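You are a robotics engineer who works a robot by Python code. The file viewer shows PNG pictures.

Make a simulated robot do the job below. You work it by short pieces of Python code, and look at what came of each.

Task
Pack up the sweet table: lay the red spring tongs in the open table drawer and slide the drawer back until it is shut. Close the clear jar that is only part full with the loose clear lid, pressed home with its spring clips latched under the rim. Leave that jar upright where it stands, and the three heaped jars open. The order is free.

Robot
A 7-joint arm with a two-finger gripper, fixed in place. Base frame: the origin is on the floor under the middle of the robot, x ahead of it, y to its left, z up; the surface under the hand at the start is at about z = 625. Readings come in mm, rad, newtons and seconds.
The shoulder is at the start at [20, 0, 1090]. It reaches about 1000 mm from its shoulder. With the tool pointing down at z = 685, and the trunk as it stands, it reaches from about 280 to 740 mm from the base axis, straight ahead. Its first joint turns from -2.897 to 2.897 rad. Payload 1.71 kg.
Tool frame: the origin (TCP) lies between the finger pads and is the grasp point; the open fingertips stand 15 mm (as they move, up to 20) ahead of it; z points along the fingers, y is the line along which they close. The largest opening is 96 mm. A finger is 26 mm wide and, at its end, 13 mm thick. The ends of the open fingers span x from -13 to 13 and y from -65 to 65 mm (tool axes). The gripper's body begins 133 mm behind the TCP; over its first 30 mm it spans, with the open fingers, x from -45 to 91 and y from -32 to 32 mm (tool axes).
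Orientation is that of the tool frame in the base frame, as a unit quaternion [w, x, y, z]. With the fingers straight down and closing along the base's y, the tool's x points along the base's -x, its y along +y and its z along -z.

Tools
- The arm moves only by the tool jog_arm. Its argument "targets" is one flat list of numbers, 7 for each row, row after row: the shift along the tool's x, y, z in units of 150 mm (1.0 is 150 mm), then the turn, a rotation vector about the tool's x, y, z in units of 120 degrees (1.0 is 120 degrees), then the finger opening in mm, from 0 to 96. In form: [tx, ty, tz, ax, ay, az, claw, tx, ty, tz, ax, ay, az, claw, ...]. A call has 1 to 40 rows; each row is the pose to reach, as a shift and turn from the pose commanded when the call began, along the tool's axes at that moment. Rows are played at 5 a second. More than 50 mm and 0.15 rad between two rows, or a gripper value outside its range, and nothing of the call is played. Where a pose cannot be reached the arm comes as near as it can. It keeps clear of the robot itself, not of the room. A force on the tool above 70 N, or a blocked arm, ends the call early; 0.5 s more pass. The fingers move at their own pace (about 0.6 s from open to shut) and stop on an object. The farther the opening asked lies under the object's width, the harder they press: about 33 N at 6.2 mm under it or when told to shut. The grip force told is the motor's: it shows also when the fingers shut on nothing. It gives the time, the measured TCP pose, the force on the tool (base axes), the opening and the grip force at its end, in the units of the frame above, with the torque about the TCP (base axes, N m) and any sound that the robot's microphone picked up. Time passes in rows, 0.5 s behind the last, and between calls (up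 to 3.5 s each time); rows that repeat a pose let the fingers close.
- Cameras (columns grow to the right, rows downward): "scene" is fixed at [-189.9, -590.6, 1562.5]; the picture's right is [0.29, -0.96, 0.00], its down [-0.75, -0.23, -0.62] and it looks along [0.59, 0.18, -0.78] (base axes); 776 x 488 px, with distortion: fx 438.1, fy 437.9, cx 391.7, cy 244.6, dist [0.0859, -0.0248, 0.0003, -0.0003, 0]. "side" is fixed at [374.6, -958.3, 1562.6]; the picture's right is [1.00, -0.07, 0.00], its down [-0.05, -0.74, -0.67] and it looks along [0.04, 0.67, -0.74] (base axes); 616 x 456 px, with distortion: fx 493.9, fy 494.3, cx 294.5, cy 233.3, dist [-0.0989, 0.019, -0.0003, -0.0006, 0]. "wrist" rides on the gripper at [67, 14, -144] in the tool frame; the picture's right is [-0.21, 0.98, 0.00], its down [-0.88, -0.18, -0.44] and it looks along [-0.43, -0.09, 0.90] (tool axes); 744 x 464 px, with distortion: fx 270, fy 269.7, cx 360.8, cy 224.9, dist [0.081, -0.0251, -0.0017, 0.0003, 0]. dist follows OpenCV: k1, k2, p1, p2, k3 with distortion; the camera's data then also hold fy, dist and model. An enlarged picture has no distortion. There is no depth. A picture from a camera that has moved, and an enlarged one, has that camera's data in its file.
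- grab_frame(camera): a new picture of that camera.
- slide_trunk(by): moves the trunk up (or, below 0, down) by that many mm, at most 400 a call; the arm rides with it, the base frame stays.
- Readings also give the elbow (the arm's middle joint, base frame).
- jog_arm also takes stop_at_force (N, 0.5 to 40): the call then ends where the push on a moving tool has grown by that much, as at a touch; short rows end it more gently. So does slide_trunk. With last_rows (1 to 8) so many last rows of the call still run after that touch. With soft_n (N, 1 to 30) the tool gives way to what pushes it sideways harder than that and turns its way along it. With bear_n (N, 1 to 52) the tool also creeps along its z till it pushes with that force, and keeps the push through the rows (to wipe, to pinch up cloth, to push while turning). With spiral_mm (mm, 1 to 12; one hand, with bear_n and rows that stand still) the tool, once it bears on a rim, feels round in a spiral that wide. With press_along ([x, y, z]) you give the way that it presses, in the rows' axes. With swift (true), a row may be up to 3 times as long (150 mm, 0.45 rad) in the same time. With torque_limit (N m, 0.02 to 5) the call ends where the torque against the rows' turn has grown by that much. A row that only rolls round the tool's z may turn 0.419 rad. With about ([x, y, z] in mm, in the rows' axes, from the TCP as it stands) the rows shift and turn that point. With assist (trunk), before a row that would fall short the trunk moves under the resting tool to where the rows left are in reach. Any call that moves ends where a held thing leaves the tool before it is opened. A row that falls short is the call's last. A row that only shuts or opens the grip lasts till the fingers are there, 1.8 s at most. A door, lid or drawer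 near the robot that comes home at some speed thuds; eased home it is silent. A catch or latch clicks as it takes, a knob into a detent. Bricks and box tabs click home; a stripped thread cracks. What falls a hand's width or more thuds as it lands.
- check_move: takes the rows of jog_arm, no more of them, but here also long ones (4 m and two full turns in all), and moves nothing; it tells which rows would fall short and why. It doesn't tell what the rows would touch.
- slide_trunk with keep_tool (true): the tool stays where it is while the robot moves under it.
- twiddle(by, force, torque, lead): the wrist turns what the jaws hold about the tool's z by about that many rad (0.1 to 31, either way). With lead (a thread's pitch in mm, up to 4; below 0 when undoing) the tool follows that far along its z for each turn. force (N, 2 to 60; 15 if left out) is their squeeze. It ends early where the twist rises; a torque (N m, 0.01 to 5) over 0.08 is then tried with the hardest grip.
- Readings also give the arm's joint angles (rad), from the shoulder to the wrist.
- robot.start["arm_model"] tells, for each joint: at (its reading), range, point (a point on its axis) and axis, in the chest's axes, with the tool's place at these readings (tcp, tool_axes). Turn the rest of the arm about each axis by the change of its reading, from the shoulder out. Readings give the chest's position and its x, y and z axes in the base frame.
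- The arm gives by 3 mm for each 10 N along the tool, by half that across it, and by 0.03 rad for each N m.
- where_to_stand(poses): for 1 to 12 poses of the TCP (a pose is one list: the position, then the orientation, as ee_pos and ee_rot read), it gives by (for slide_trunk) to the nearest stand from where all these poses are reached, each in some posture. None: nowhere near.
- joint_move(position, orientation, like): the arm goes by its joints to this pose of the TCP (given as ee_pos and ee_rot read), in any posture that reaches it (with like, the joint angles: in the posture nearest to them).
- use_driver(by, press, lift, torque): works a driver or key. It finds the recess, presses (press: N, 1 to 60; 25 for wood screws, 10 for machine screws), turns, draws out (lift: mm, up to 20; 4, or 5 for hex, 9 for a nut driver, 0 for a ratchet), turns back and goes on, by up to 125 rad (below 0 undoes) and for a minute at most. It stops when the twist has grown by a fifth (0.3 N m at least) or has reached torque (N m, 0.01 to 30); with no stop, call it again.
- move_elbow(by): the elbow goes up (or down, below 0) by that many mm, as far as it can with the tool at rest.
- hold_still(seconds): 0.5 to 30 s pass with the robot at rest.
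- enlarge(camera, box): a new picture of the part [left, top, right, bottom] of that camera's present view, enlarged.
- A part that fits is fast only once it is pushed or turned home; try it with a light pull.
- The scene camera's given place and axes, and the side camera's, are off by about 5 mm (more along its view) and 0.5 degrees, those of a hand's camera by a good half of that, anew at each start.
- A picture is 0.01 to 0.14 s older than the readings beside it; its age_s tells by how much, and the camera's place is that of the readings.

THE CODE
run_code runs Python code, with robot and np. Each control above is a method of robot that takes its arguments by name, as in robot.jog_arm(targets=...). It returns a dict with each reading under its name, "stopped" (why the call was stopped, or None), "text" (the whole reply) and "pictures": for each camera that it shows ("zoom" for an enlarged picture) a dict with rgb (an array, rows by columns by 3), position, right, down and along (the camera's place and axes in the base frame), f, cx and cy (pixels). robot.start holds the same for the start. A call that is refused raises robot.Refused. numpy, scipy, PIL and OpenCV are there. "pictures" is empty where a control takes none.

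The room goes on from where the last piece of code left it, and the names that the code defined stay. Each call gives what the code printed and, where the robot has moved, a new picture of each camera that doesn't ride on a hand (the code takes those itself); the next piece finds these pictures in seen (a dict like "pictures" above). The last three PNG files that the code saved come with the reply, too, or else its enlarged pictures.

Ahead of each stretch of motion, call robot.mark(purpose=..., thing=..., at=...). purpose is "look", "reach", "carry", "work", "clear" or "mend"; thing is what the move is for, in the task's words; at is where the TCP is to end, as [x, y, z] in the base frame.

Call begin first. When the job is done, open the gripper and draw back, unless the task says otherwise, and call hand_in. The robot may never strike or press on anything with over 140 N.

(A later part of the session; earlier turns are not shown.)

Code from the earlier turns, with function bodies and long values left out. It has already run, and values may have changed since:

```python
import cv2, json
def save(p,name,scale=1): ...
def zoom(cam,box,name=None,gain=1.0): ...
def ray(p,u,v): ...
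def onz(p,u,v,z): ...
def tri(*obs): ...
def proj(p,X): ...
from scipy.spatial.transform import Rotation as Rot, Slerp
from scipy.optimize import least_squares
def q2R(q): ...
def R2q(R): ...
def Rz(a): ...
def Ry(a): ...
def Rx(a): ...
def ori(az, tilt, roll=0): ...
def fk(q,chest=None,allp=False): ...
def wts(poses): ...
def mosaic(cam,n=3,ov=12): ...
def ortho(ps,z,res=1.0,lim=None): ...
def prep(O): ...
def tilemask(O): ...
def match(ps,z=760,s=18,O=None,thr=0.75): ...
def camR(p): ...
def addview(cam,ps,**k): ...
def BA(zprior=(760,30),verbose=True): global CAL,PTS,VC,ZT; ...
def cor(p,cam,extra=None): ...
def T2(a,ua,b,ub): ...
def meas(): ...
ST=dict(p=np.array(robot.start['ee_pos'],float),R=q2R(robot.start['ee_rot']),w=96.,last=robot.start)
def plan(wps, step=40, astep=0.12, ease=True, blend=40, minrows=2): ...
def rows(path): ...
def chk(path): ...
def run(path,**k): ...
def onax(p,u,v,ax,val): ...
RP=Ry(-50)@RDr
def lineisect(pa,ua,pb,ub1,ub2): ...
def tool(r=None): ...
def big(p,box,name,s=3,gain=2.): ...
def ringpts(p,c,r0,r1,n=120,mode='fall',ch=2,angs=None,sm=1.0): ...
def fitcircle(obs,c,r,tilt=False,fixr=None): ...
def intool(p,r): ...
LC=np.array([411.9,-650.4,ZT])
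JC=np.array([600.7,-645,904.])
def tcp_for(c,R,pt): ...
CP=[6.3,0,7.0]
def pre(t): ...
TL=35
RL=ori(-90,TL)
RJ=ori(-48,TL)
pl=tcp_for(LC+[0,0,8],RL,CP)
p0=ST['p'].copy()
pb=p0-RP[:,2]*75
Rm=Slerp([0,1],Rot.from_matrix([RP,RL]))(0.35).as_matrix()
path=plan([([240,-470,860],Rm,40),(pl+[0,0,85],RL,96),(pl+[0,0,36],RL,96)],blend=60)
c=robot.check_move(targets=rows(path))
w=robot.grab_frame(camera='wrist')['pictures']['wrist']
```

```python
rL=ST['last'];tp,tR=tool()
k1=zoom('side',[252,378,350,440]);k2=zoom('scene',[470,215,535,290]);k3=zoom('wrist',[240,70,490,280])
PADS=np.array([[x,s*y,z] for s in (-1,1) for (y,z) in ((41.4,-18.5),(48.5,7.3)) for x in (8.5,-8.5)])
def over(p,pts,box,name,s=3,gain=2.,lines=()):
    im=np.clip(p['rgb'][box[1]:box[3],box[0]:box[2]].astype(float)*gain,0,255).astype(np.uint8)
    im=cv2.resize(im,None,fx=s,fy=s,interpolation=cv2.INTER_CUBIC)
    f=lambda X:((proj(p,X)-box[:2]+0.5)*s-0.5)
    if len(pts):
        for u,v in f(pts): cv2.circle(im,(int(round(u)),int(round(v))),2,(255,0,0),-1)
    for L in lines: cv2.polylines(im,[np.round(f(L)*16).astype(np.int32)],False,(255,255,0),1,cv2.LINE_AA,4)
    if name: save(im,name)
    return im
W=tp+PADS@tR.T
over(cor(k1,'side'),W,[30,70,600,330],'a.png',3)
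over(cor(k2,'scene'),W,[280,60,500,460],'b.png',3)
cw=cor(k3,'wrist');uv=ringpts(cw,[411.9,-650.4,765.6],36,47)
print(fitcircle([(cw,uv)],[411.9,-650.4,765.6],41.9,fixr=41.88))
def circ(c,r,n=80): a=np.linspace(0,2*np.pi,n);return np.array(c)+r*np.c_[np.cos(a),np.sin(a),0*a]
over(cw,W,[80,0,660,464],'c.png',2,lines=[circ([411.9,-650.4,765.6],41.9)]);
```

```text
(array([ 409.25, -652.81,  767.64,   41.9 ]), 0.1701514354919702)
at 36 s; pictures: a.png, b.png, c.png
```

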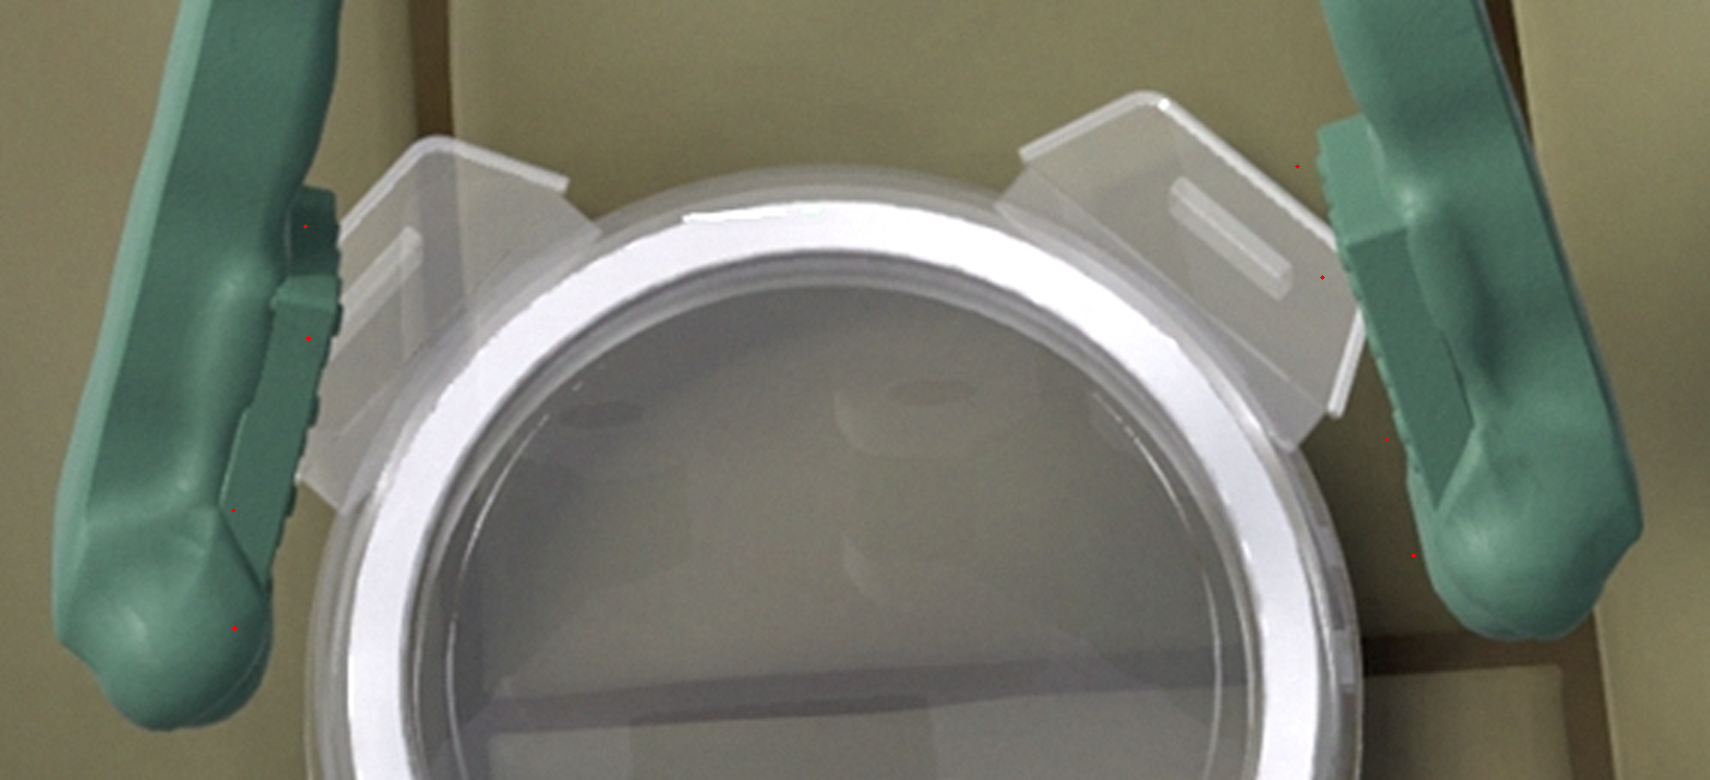

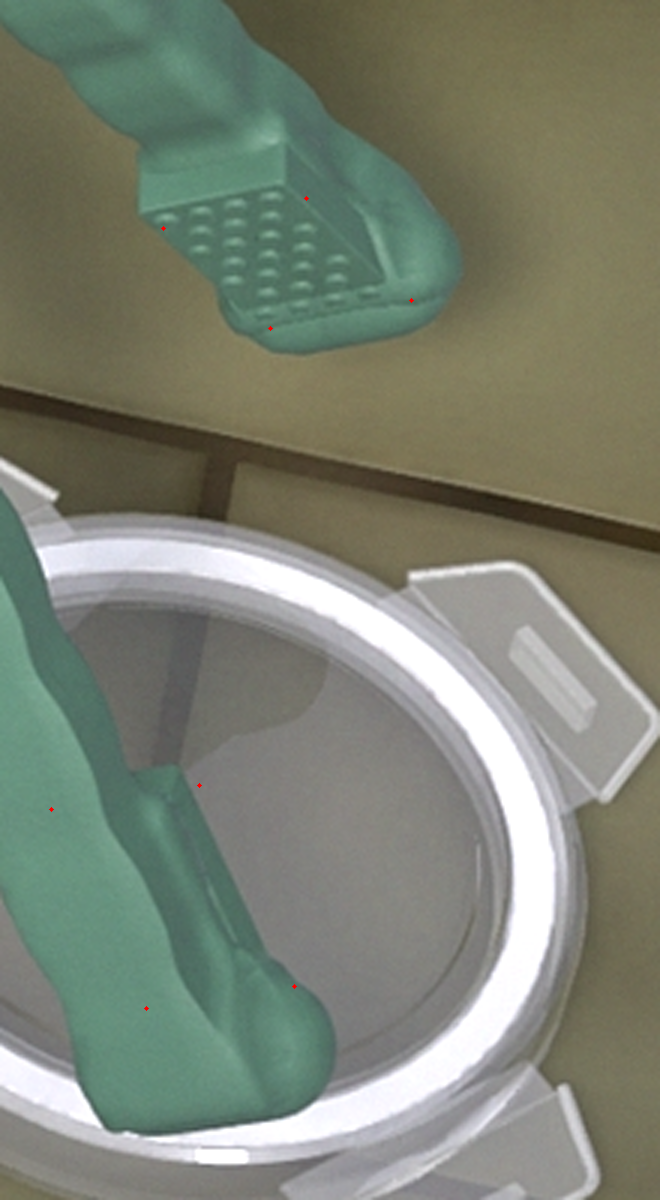

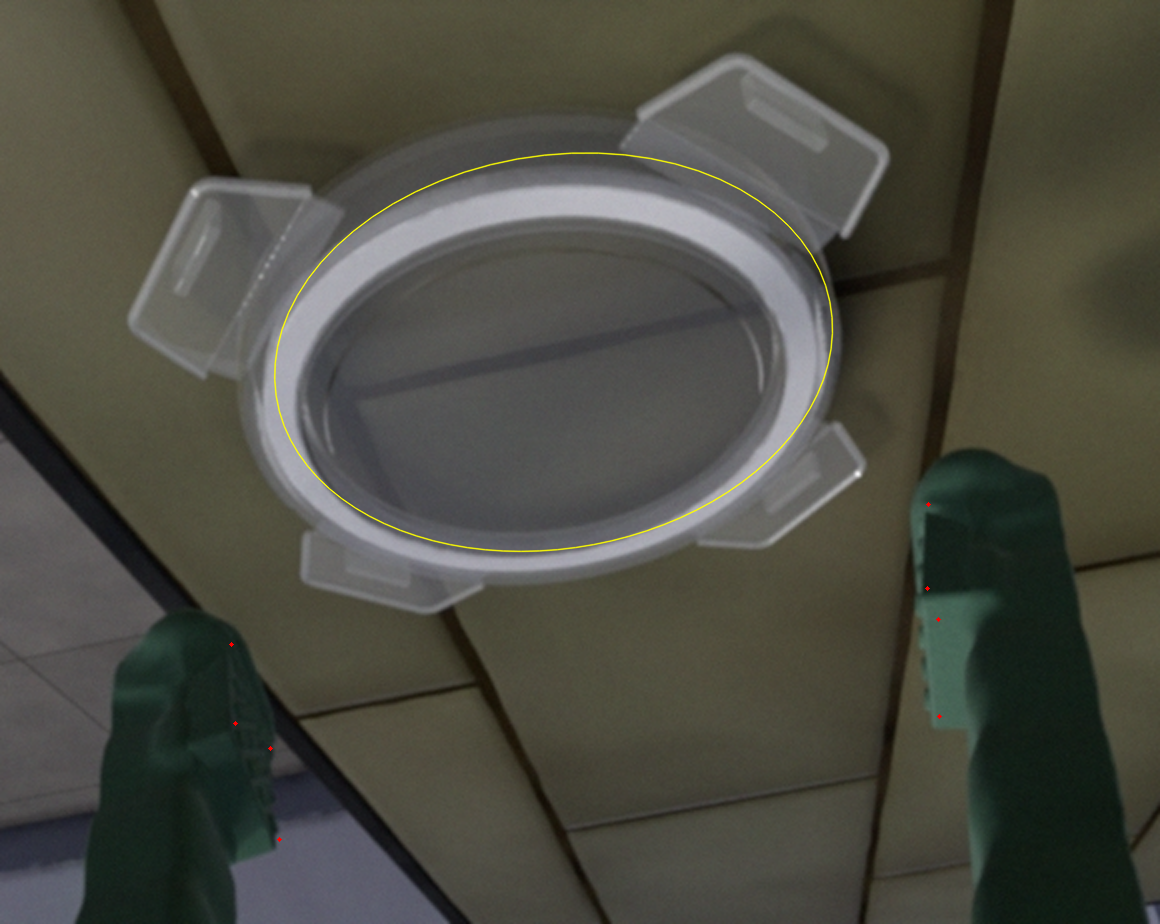

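```python
def px(box,s,u,v): return (box[0]+(u+0.5)/s-0.5,box[1]+(v+0.5)/s-0.5)
offs=[]
for us,uc,pt in (((1318,130),(139,211),[8.5,41.4,-18.5]),((1347,245),(286,180),[-8.5,41.4,-18.5]),((335,310),(180,766),[-8.5,-41.4,-18.5])):
    X,e=T2(k1,px([30,70],3,*us),k2,px([280,60],3,*uc));offs.append(X-(tp+tR@pt));print(offs[-1],e)
OFF=np.mean(offs,0);print(OFF)
print('lid in readings frame',LC-OFF)
gw2=intool(cw,rL)
print([onax(gw2,*px([80,0],2,u,v),0,x) for u,v,x in ((924,597,8.5),(932,728,-8.5),(238,735,8.5),(275,848,-8.5))])
```

```text
[ 2.03  3.09 -0.35] [0.2, 0.2]
[ 2.27  2.56 -0.18] [0.2, 0.2]
[ 2.16  2.35 -0.35] [0.1, 0.1]
[ 2.16  2.67 -0.29]
lid in readings frame [ 409.74 -653.07  755.95]
[array([  8.5 ,  40.44, -20.73]), array([ -8.5 ,  39.98, -20.84]), array([  8.5 , -40.13, -22.01]), array([ -8.5 , -41.49, -20.55])]
at 36 s; pictures: none, as the robot has not moved
```

```python
GL=np.array([409.6,-655,775.])
robot.mark(purpose='reach',thing='loose clear lid',at=GL.tolist())
def err(): return np.array(ST['last']['ee_pos'])-ST['p']
r=run(plan([(GL+[0,0,15]-err()*0.7,RL,96)],step=10))
r=run(plan([(GL-err(),RL,96)],step=4,ease=False),stop_at_force=2.5)
k1=zoom('side',[252,378,350,456],'a.png',2);k2=zoom('scene',[455,225,545,305],'b.png',2);k3=zoom('wrist',[230,110,510,310],'c.png',2)
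```

```text
time_s: 37.4
ee_pos: [411.1, -654.8, 788.2]
ee_rot: [0.212, 0.674, 0.674, -0.216]
force: [-0.1, -0.2, -0.3]
moment: [-0.01, 0.0, 0.0]
gripper_width: 95.6
grasp_force: 0.0
joint angles: [0.565, 1.232, -0.696, 1.309, 0.703, 0.302, 0.255]
trunk travel left (down, up): [-167.0, 218.0]
chest position: [17.7, -0.3, 1087.5]
cmd [ 410.79 -656.01  787.9 ] err [0.31 1.21 0.3 ] mrad [-4.02  5.39 -1.7 ]
time_s: 39.0
ee_pos: [408.7, -654.1, 777.2]
ee_rot: [0.213, 0.674, 0.674, -0.217]
force: [-0.1, -0.3, 0.0]
moment: [0.01, 0.01, 0.01]
gripper_width: 95.6
grasp_force: 0.0
joint angles: [0.571, 1.248, -0.682, 1.307, 0.707, 0.281, 0.253]
trunk travel left (down, up): [-167.0, 219.0]
chest position: [17.6, -0.1, 1087.5]
stopped in row 4: the force on the tool changed by as much as was asked; the commanded pose now lies on the row's line, as far along as the tool got
cmd [ 409.57 -656.18  777.13] err [-0.87  2.08  0.07] mrad [-6.71  5.39 -1.7 ]
at 39 s; pictures: scene, side, a.png, b.png, c.png
```

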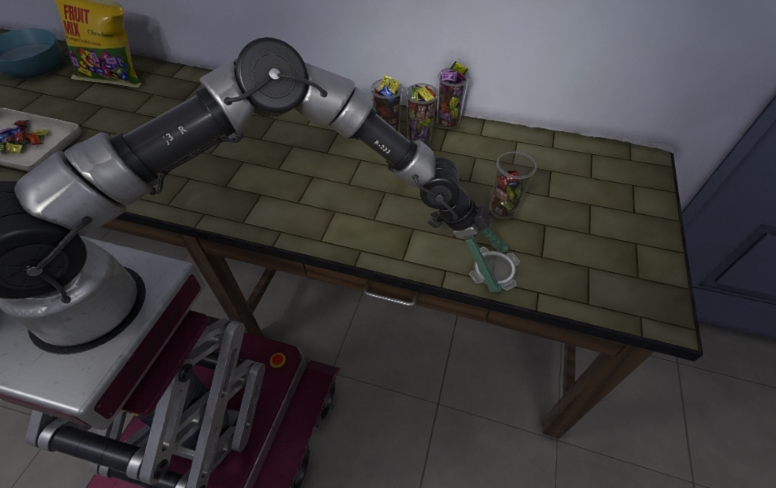

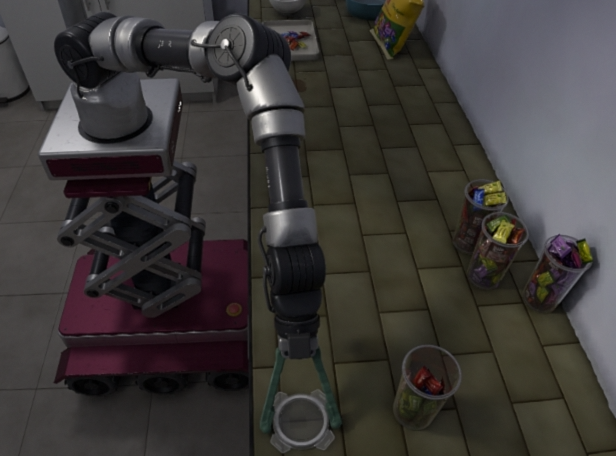

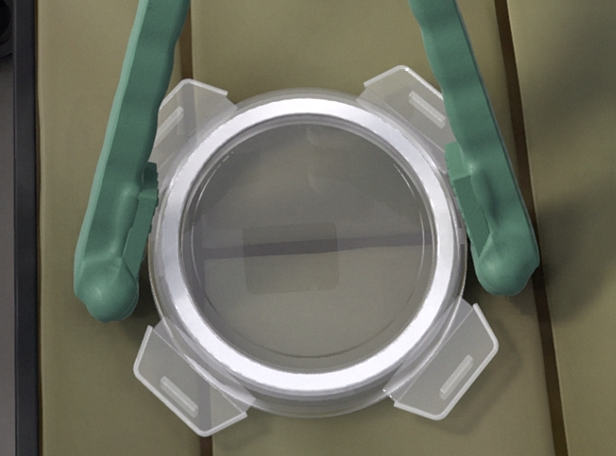

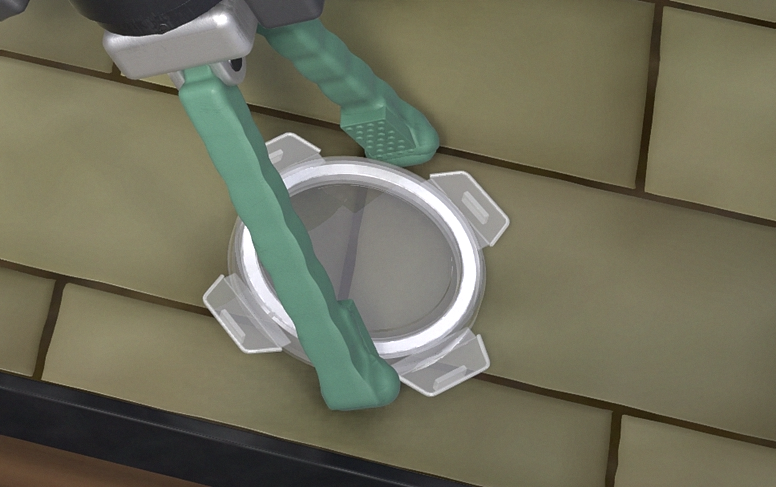

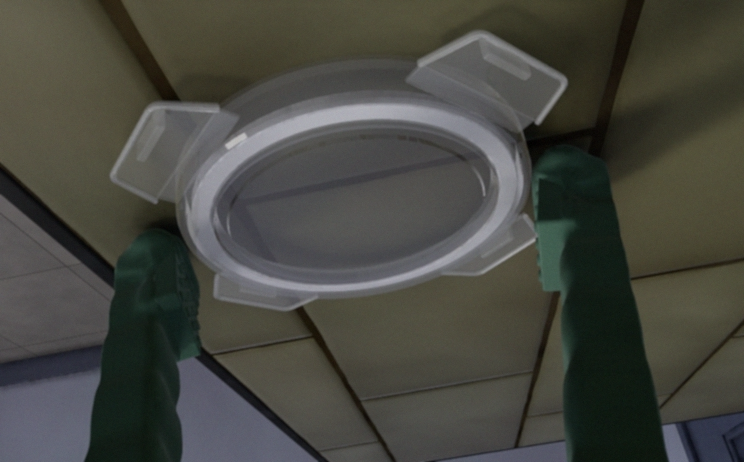

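```python
r=run([(ST['p'],RL,86)])
k1=zoom('side',[252,378,350,456],'a.png',2);k2=zoom('scene',[455,225,545,305],'b.png',2);k3=zoom('wrist',[230,110,510,310],'c.png',2)
cw=cor(k3,'wrist');uv=ringpts(cw,[409.3,-652.8,767.6],38,46)
x,e=fitcircle([(cw,uv)],[409.3,-652.8,767.6],41.9,fixr=41.88,tilt=True);print(x,e)
tp,tR=tool();LIDT=tR.T@(x[:3]-tp);LIDN=tR.T@np.array([x[4],x[5],1]);print(LIDT,LIDN);k3g=k3;rG=r
```

```text
time_s: 39.7
ee_pos: [409.5, -655.2, 779.0]
ee_rot: [0.213, 0.674, 0.675, -0.214]
force: [1.1, -0.6, 1.4]
mean force: [0.08, -0.39, 0.73]
moment: [0.0, 0.1, -0.02]
gripper_width: 92.3
grasp_force: 26.2
joint angles: [0.576, 1.248, -0.679, 1.306, 0.705, 0.283, 0.251]
trunk travel left (down, up): [-167.0, 219.0]
chest position: [17.6, -0.1, 1087.5]
cmd [ 409.57 -656.18  777.13] err [-0.07  0.98  1.87] mrad [-2.24  1.77  0.92]
[  408.31  -655.11   768.21 -7870.45    -0.      -0.  ] 0.19045419231337135
[ 6.28 -1.17  8.77] [-0.58 -0.   -0.82]
at 40 s; pictures: scene, side, a.png, b.png, c.png
```

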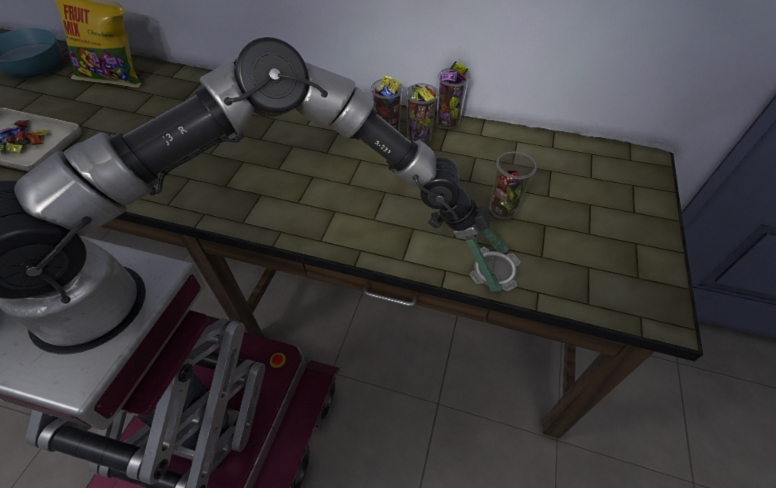

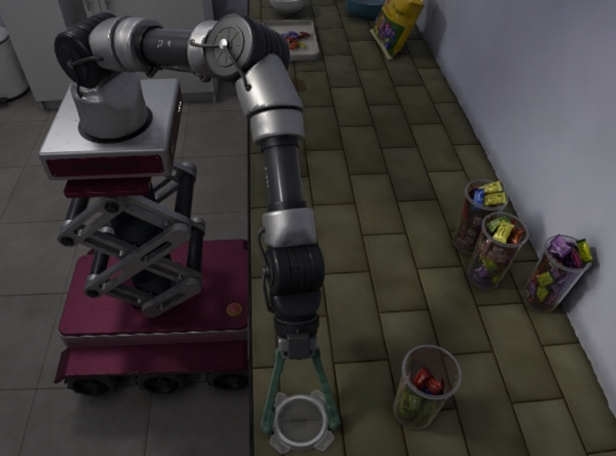

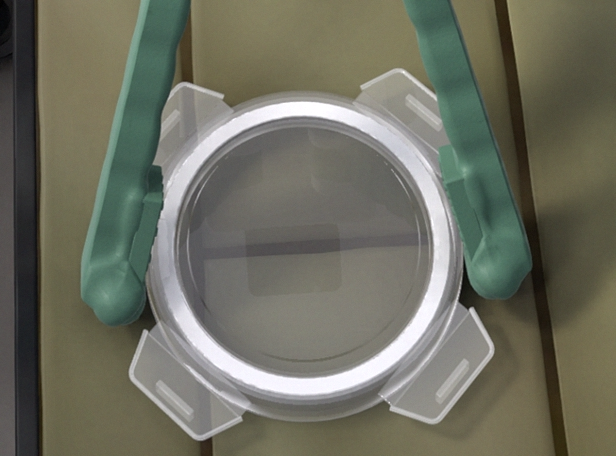

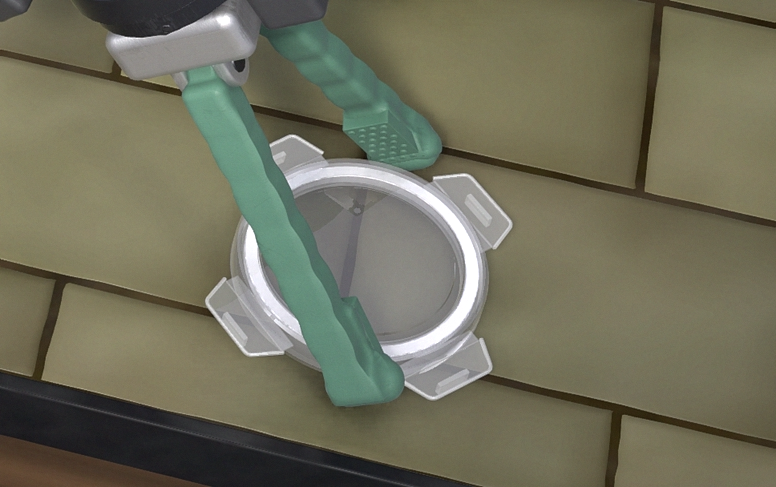

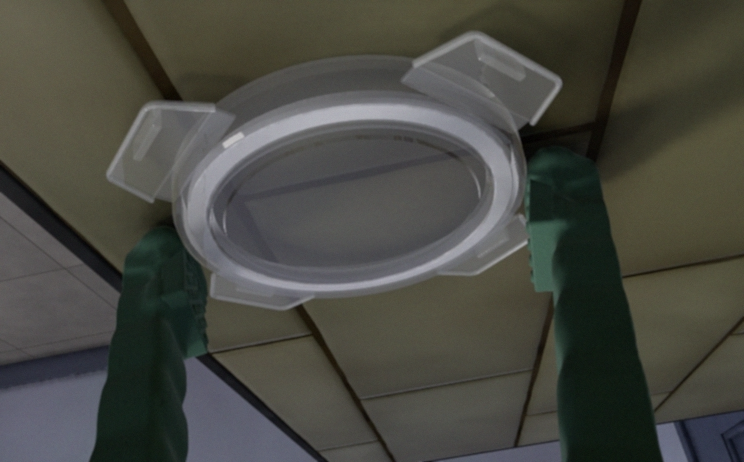

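```python
JR=JC-OFF
HJ=np.array([JR[0],JR[1],941.])
robot.mark(purpose='carry',thing='loose clear lid',at=[float(JR[0]),float(JR[1]),921.])
def lidwrist(name=None):
    k=zoom('wrist',[230,110,510,310],name,2);cw=cor(k,'wrist');tp,tR=tool();c=tp+tR@LIDT
    x,e=fitcircle([(cw,ringpts(cw,c,38,46))],c,41.9,fixr=41.88,tilt=True);print('lid by wrist',x[:3],'tilt mrad',x[4:]*1000,'res',round(e,2),'in tool',tR.T@(x[:3]-tp));return k,x,e,tR.T@(x[:3]-tp)
r=run(plan([(ST['p']+[0,0,22],RL,86)],step=9))
k,x,e,lt=lidwrist('c.png')
if not r['stopped'] and r['gripper_width']>89 and np.linalg.norm(lt-LIDT)<2 and e<0.4:
    path=plan([([440,-653,965],ori(-75,TL),86),(HJ+[0,0,20],RJ,86),(HJ,RJ,86)],step=26,astep=0.09,blend=55)
    c=robot.check_move(targets=rows(path));print(len(path),c['text'])
    if 'every row' in c['text']:
        r=run(path);k,x,e,lt=lidwrist('c.png')
        m1=zoom('side',[380,310,495,420],'a.png',2);m2=zoom('scene',[470,115,570,195],'b.png',2)
```

```text
time_s: 40.8
ee_pos: [408.9, -655.8, 798.8]
ee_rot: [0.213, 0.674, 0.675, -0.214]
force: [0.4, 0.7, 0.0]
moment: [0.04, 0.03, -0.02]
gripper_width: 92.3
grasp_force: 25.4
joint angles: [0.567, 1.208, -0.691, 1.325, 0.695, 0.304, 0.246]
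trunk travel left (down, up): [-167.0, 219.0]
chest position: [17.7, -0.1, 1087.5]
cmd [ 409.57 -656.18  799.13] err [-0.67  0.38 -0.33] mrad [-2.24  1.77  0.92]
lid by wrist [ 407.93 -653.12  790.19] tilt mrad [-2.44 -0.27] res 0.1 in tool [ 7.15 -0.95  5.5 ]
at 41 s; pictures: scene, side, c.png
```

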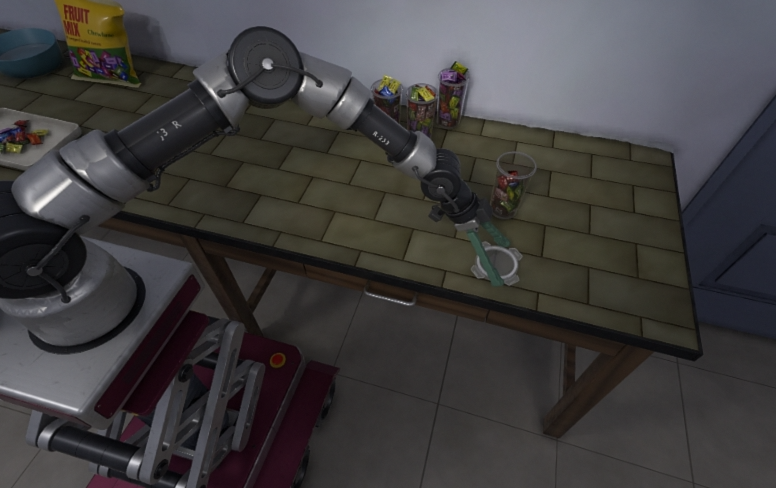

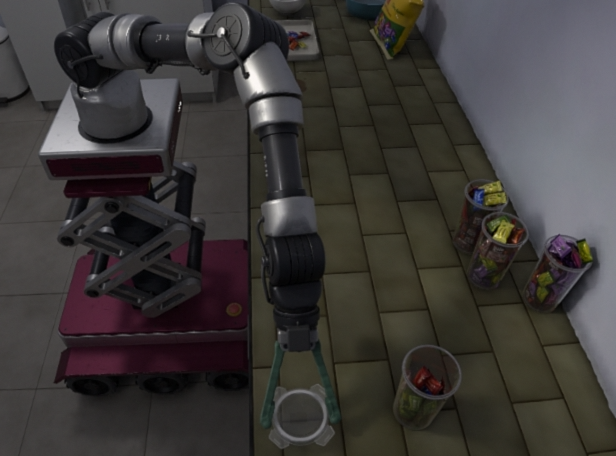

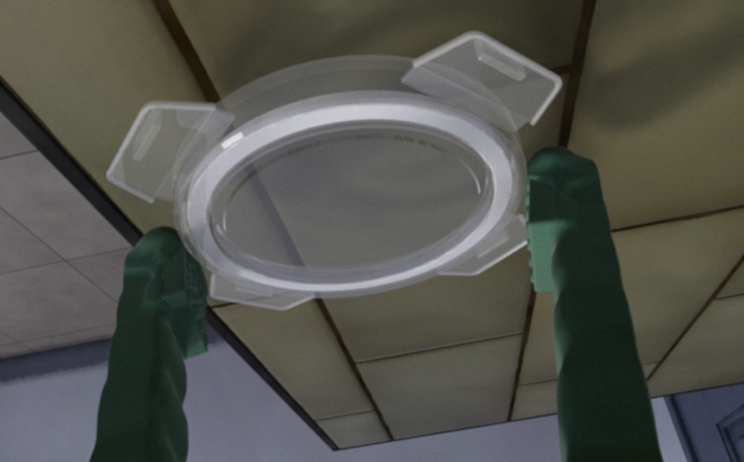

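```python
def fitcircle(obs,c,r,tilt=False,fixr=None):
    O=[];D=[]
    for p,uv in obs:
        for u,v in uv: o,d=ray(p,u,v);O.append(o);D.append(d)
    O=np.array(O);D=np.array(D);c=np.array(c,float)
    def f(x):
        n=np.array([x[4]/40,x[5]/40,1]) if tilt else np.array([0,0,1.]);C=c+x[:3]
        X=O+D*(((C-O)@n)/(D@n))[:,None];return np.r_[np.linalg.norm(X-C,axis=1)-(fixr or r+x[3]),x[3]*(1 if fixr else 0)]
    s=least_squares(f,np.full(6 if tilt else 4,0.5),loss='soft_l1',f_scale=0.3)
    s=least_squares(f,s.x,loss='cauchy',f_scale=0.2);x=s.x.copy();x[:3]+=c;x[3]+=r;x[4:]/=40
    return x,float(np.median(np.abs(s.fun)))
k,x,e,LIDT=lidwrist()
path=plan([([440,-653,965],ori(-75,TL),86),(HJ+[0,0,20],RJ,86),(HJ,RJ,86)],step=26,astep=0.09,blend=55)
c=robot.check_move(targets=rows(path));print(len(path),c['text'])
if 'every row' in c['text']:
    r=run(path);k,x,e,lt=lidwrist('c.png')
    m1=zoom('side',[380,310,495,420],'a.png',2);m2=zoom('scene',[470,115,570,195],'b.png',2)
```

```text
lid by wrist [ 407.91 -653.08  790.21] tilt mrad [-3.44 -0.19] res 0.11 in tool [ 7.17 -0.97  5.46]
16 every row is in reach
time_s: 44.4
ee_pos: [596.8, -646.4, 941.8]
ee_rot: [0.274, 0.389, 0.871, -0.122]
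force: [-0.1, 0.3, 0.1]
moment: [-0.03, 0.0, 0.01]
gripper_width: 92.3
grasp_force: 25.5
joint angles: [0.731, 1.119, -0.37, 0.815, 0.532, 0.651, -0.279]
trunk travel left (down, up): [-167.0, 219.0]
chest position: [17.6, -0.1, 1087.5]
cmd [ 598.54 -647.67  941.  ] err [-1.74  1.27  0.8 ] mrad [ 1.62  0.58 -2.11]
lid by wrist [ 594.94 -644.91  931.39] tilt mrad [-25.39  24.42] res 0.21 in tool [ 7.88 -0.4   7.19]
at 44 s; pictures: scene, side, c.png, a.png, b.png
```

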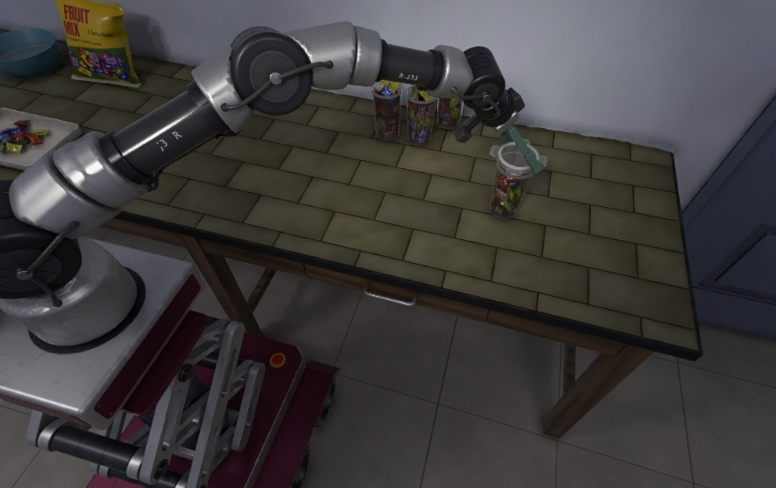

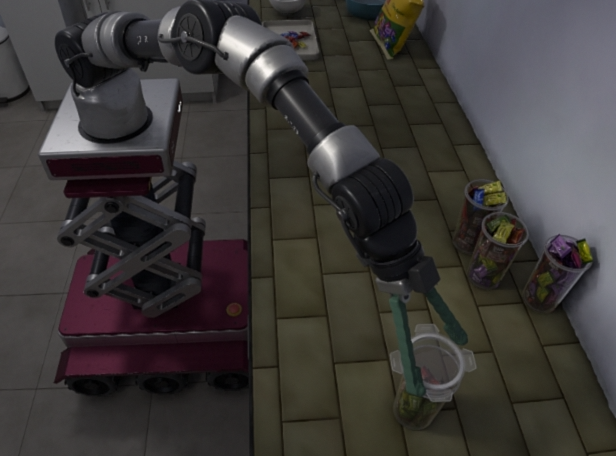

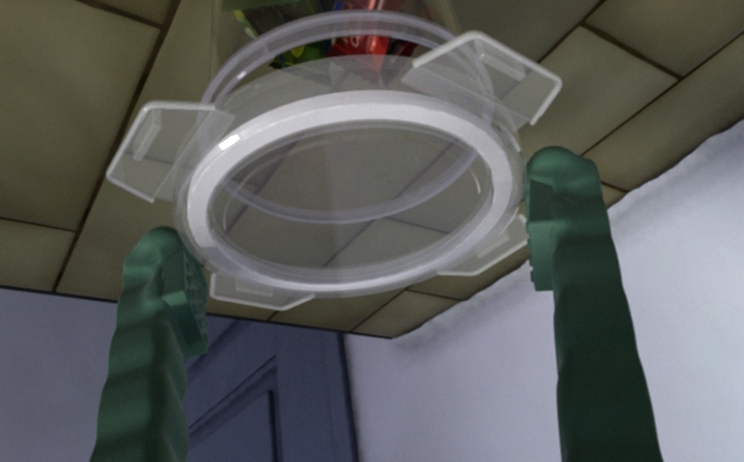

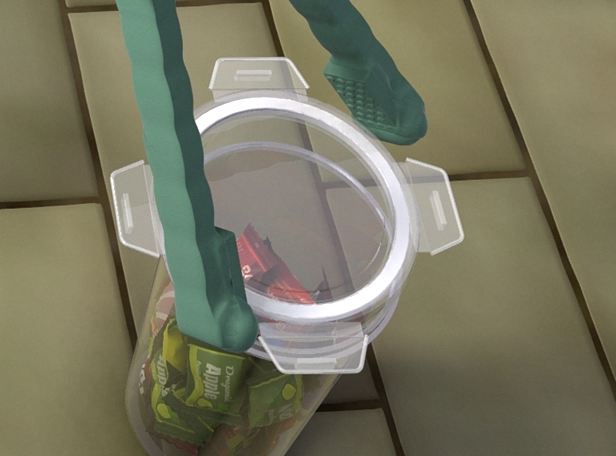

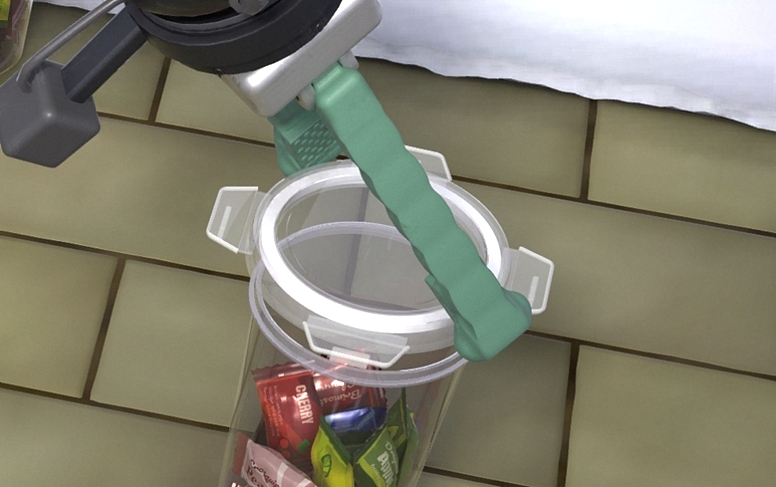

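```python
def lidfixed(guess=None,show=True):
    tp,tR=tool();c=tp+tR@LIDT+OFF+[0.5,0,-1.5] if guess is None else np.array(guess,float)
    m1=zoom('side',[385,318,485,412]);m2=zoom('scene',[478,130,560,185]);a,b=cor(m1,'side'),cor(m2,'scene')
    for r0,r1 in ((38,46),(40,43.5),(40.5,43.2)):
        ob=[(a,ringpts(a,c,r0,r1)),(b,ringpts(b,c,r0,r1))]
        x,e=fitcircle(ob,c,41.9,tilt=True);c=x[:3]
    print('lid by fixed',x[:4],'tilt mrad',x[4:]*1000,'res',round(e,2),'to jar',JC-c)
    if show:
        L=[circ(c,41.9),circ([JC[0],JC[1],899.7],43.1)]
        over(a,[],[50,0,570,456],'a.png',2,1.7,L);over(b,[],[80,30,700,460],'b.png',2,1.7,L)
    return x,m1,m2
xl,m1,m2=lidfixed()
```

```text
lid by fixed [ 596.64 -642.87  930.11   41.98] tilt mrad [-5.7  -9.15] res 0.17 to jar [  4.06  -2.13 -26.11]
at 44 s; pictures: a.png, b.png
```

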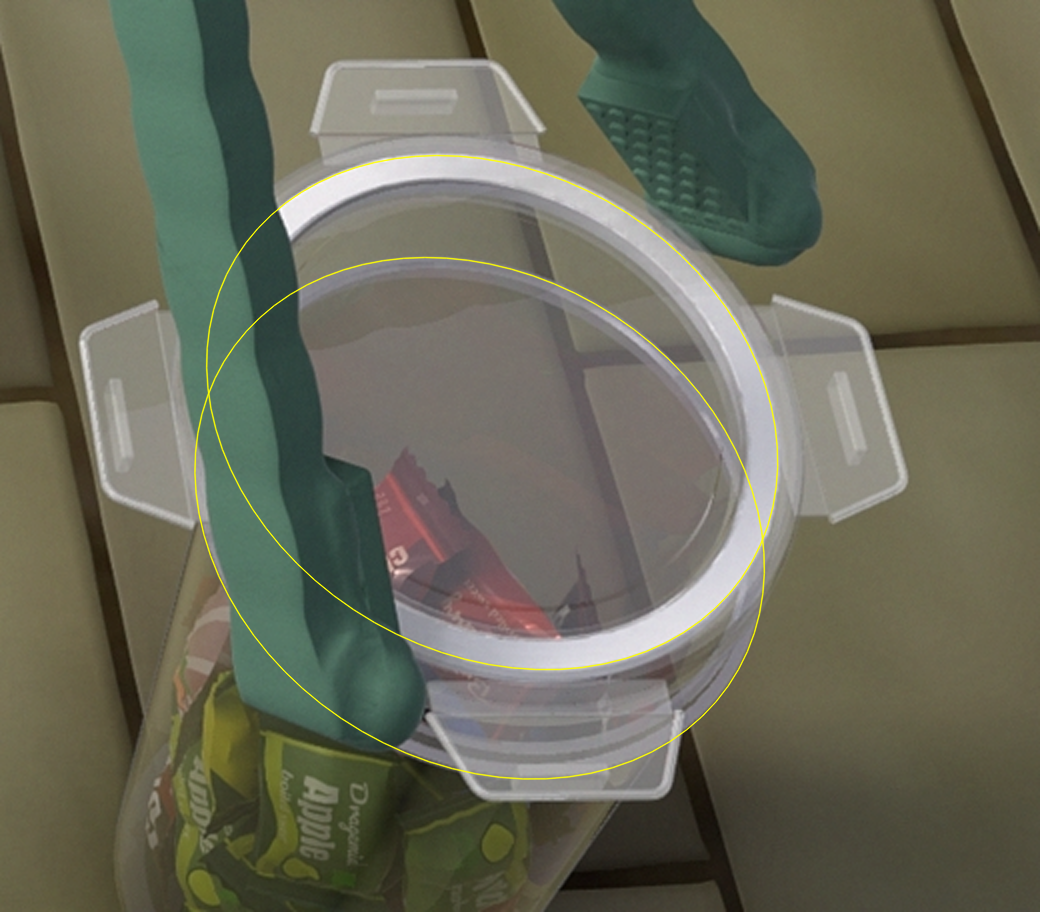

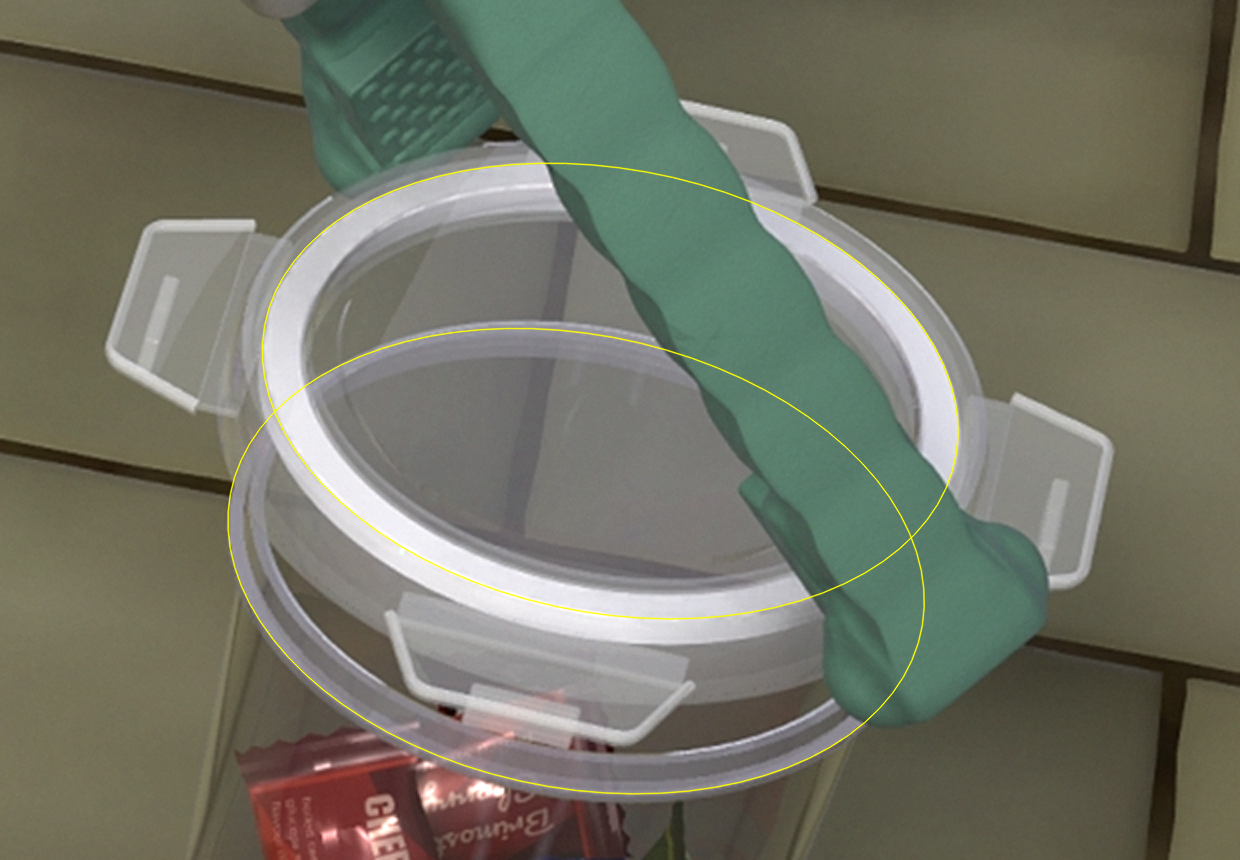

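```python
tp,tR=tool();TGT=tp+(JC-xl[:3])*[1,1,0];DZ=tp[2]-xl[2];print(TGT,DZ)
r=run(plan([([TGT[0]+0.8,TGT[1]-0.9,928],RJ,86)],step=6))
xl,m1,m2=lidfixed(np.array(r['ee_pos'])+(xl[:3]-tp));k,x,e,lt=lidwrist('c.png')
```

```text
[ 600.86 -648.53  941.8 ] 11.691776153253272
time_s: 45.6
ee_pos: [599.1, -648.1, 926.7]
ee_rot: [0.274, 0.39, 0.871, -0.122]
force: [0.1, 0.3, 0.0]
moment: [0.0, 0.01, 0.02]
gripper_width: 92.3
grasp_force: 26.2
joint angles: [0.735, 1.143, -0.365, 0.801, 0.532, 0.639, -0.278]
trunk travel left (down, up): [-167.0, 219.0]
chest position: [17.6, -0.2, 1087.5]
cmd [ 601.66 -649.43  928.  ] err [-2.56  1.33 -1.3 ] mrad [ 2.17  0.34 -3.85]
lid by fixed [ 598.07 -644.67  917.15   42.03] tilt mrad [-0.93 -6.69] res 0.21 to jar [  2.63  -0.33 -13.15]
lid by wrist [ 596.41 -645.67  918.46] tilt mrad [-19.09  21.91] res 0.26 in tool [ 7.67 -0.4   4.69]
at 46 s; pictures: scene, side, a.png, b.png, c.png
```

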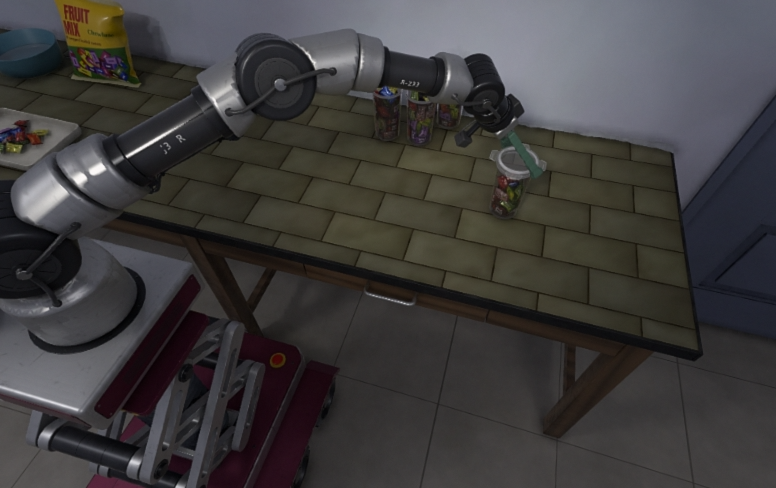

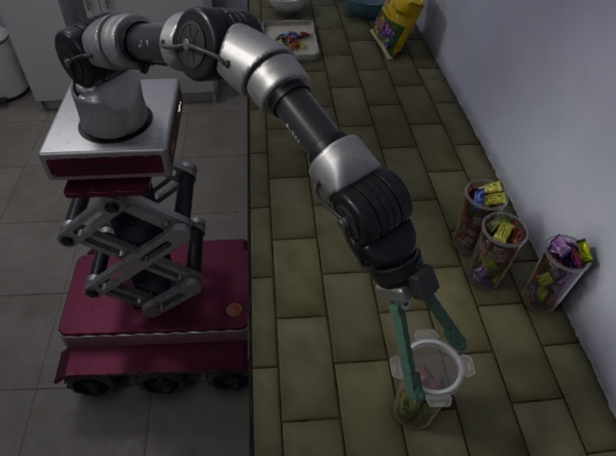

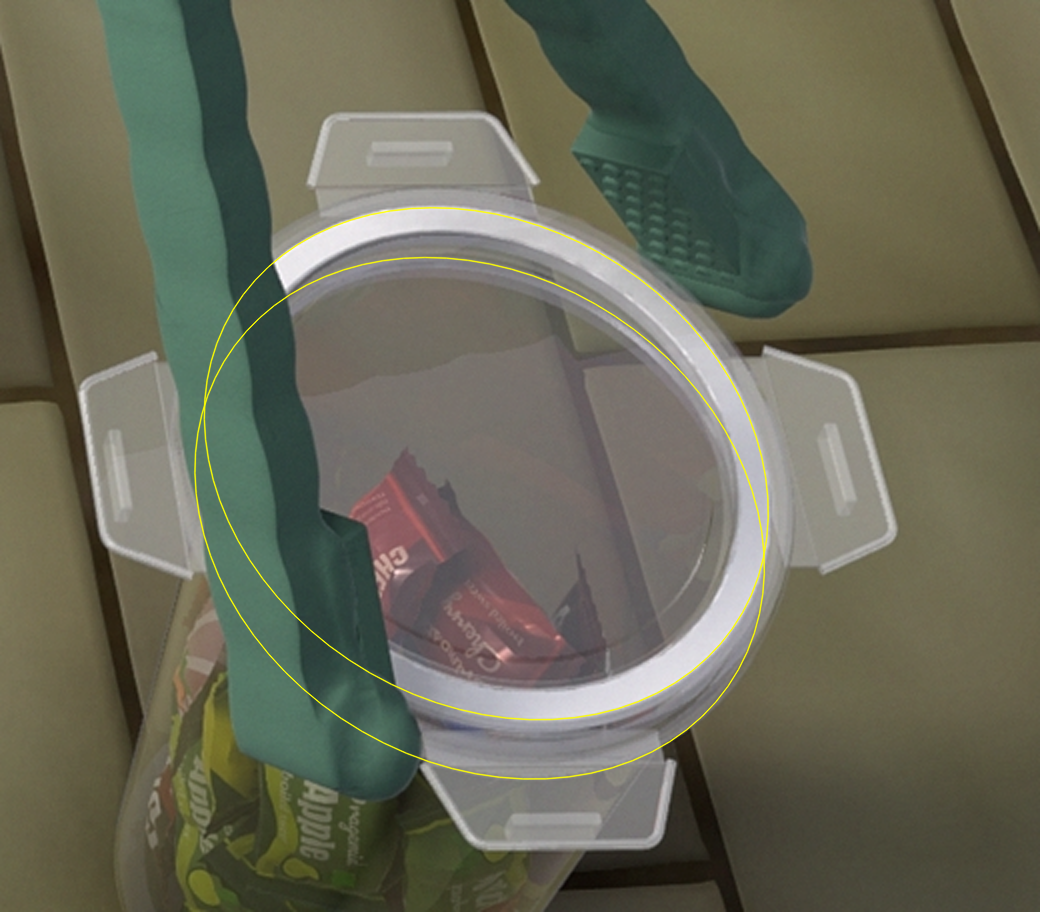

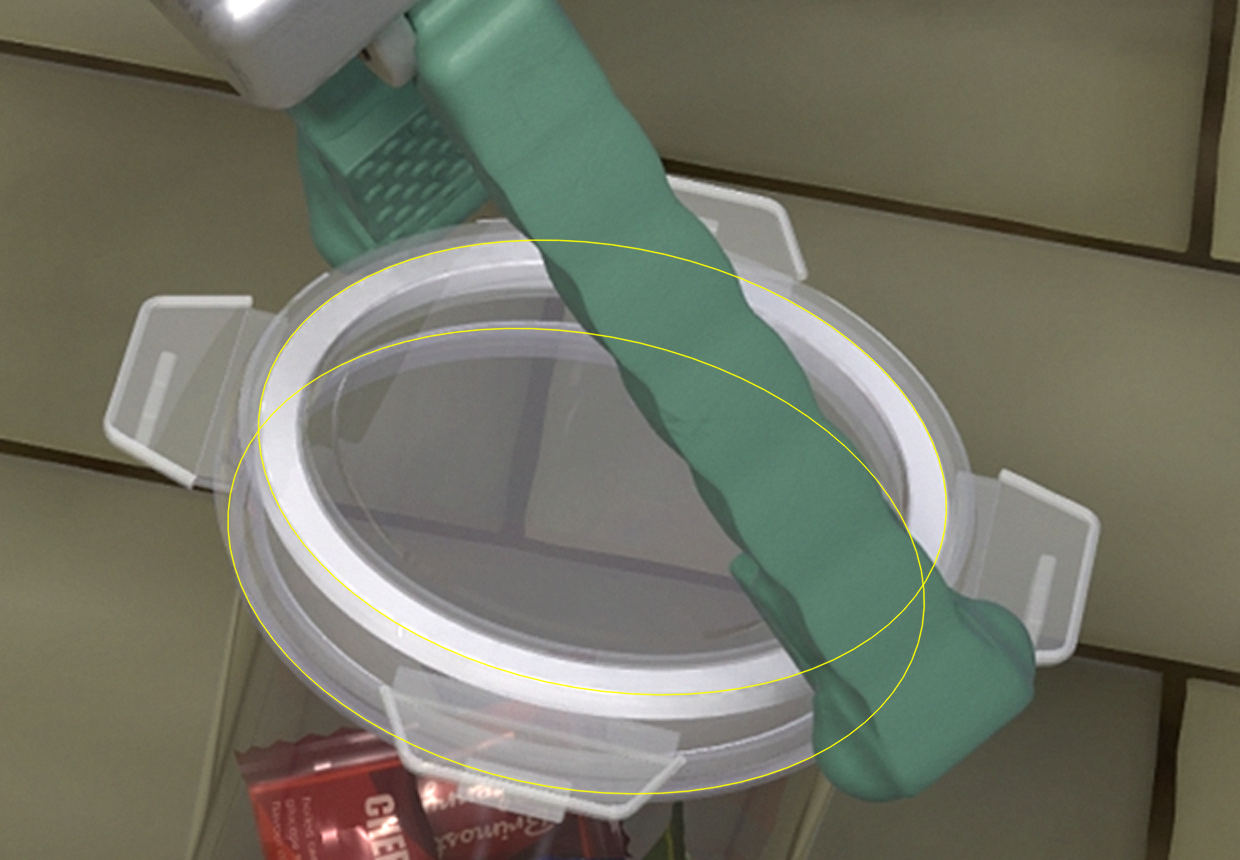

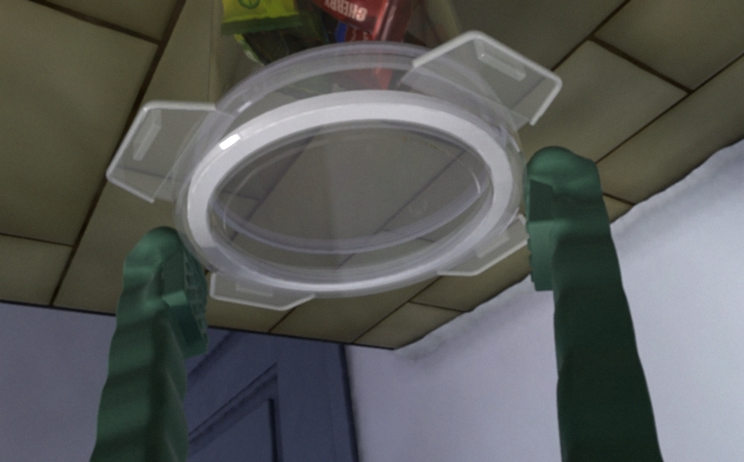

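```python
p0=ST['p'].copy();l0=xl[:3].copy();s=np.array([2.5,-0.3,0])
path=[(p0+s*0.7+[0,0,-0.7],RJ,86),(p0+s+[0,0,-1.5],RJ,86)]+[(p0+s+[0,0,-z],RJ,86) for z in np.arange(3,13.6,1.5)]
r=run(path,stop_at_force=3)
xl,m1,m2=lidfixed(l0+ST['p']-p0);k,x,e,lt=lidwrist('c.png')
```

```text
time_s: 48.2
ee_pos: [602.0, -648.0, 920.0]
ee_rot: [0.272, 0.39, 0.871, -0.122]
force: [-0.2, 0.4, -0.9]
moment: [0.0, -0.01, -0.02]
gripper_width: 92.3
grasp_force: 25.7
joint angles: [0.733, 1.159, -0.363, 0.792, 0.531, 0.632, -0.272]
trunk travel left (down, up): [-167.0, 219.0]
chest position: [17.7, -0.2, 1087.4]
heard: snap
stopped in row 10: the force on the tool changed by as much as was asked; the commanded pose now lies on the row's line, as far along as the tool got
cmd [ 604.16 -649.73  920.  ] err [-2.16  1.73  0.  ] mrad [ 3.72  3.83 -4.34]
lid by fixed [ 600.68 -644.23  907.63   41.92] tilt mrad [-11.46  -9.25] res 0.17 to jar [ 0.02 -0.77 -3.63]
lid by wrist [ 599.59 -645.78  909.65] tilt mrad [-25.65  24.02] res 0.26 in tool [ 8.57 -0.32  6.65]
at 48 s; pictures: scene, side, a.png, b.png, c.png
```

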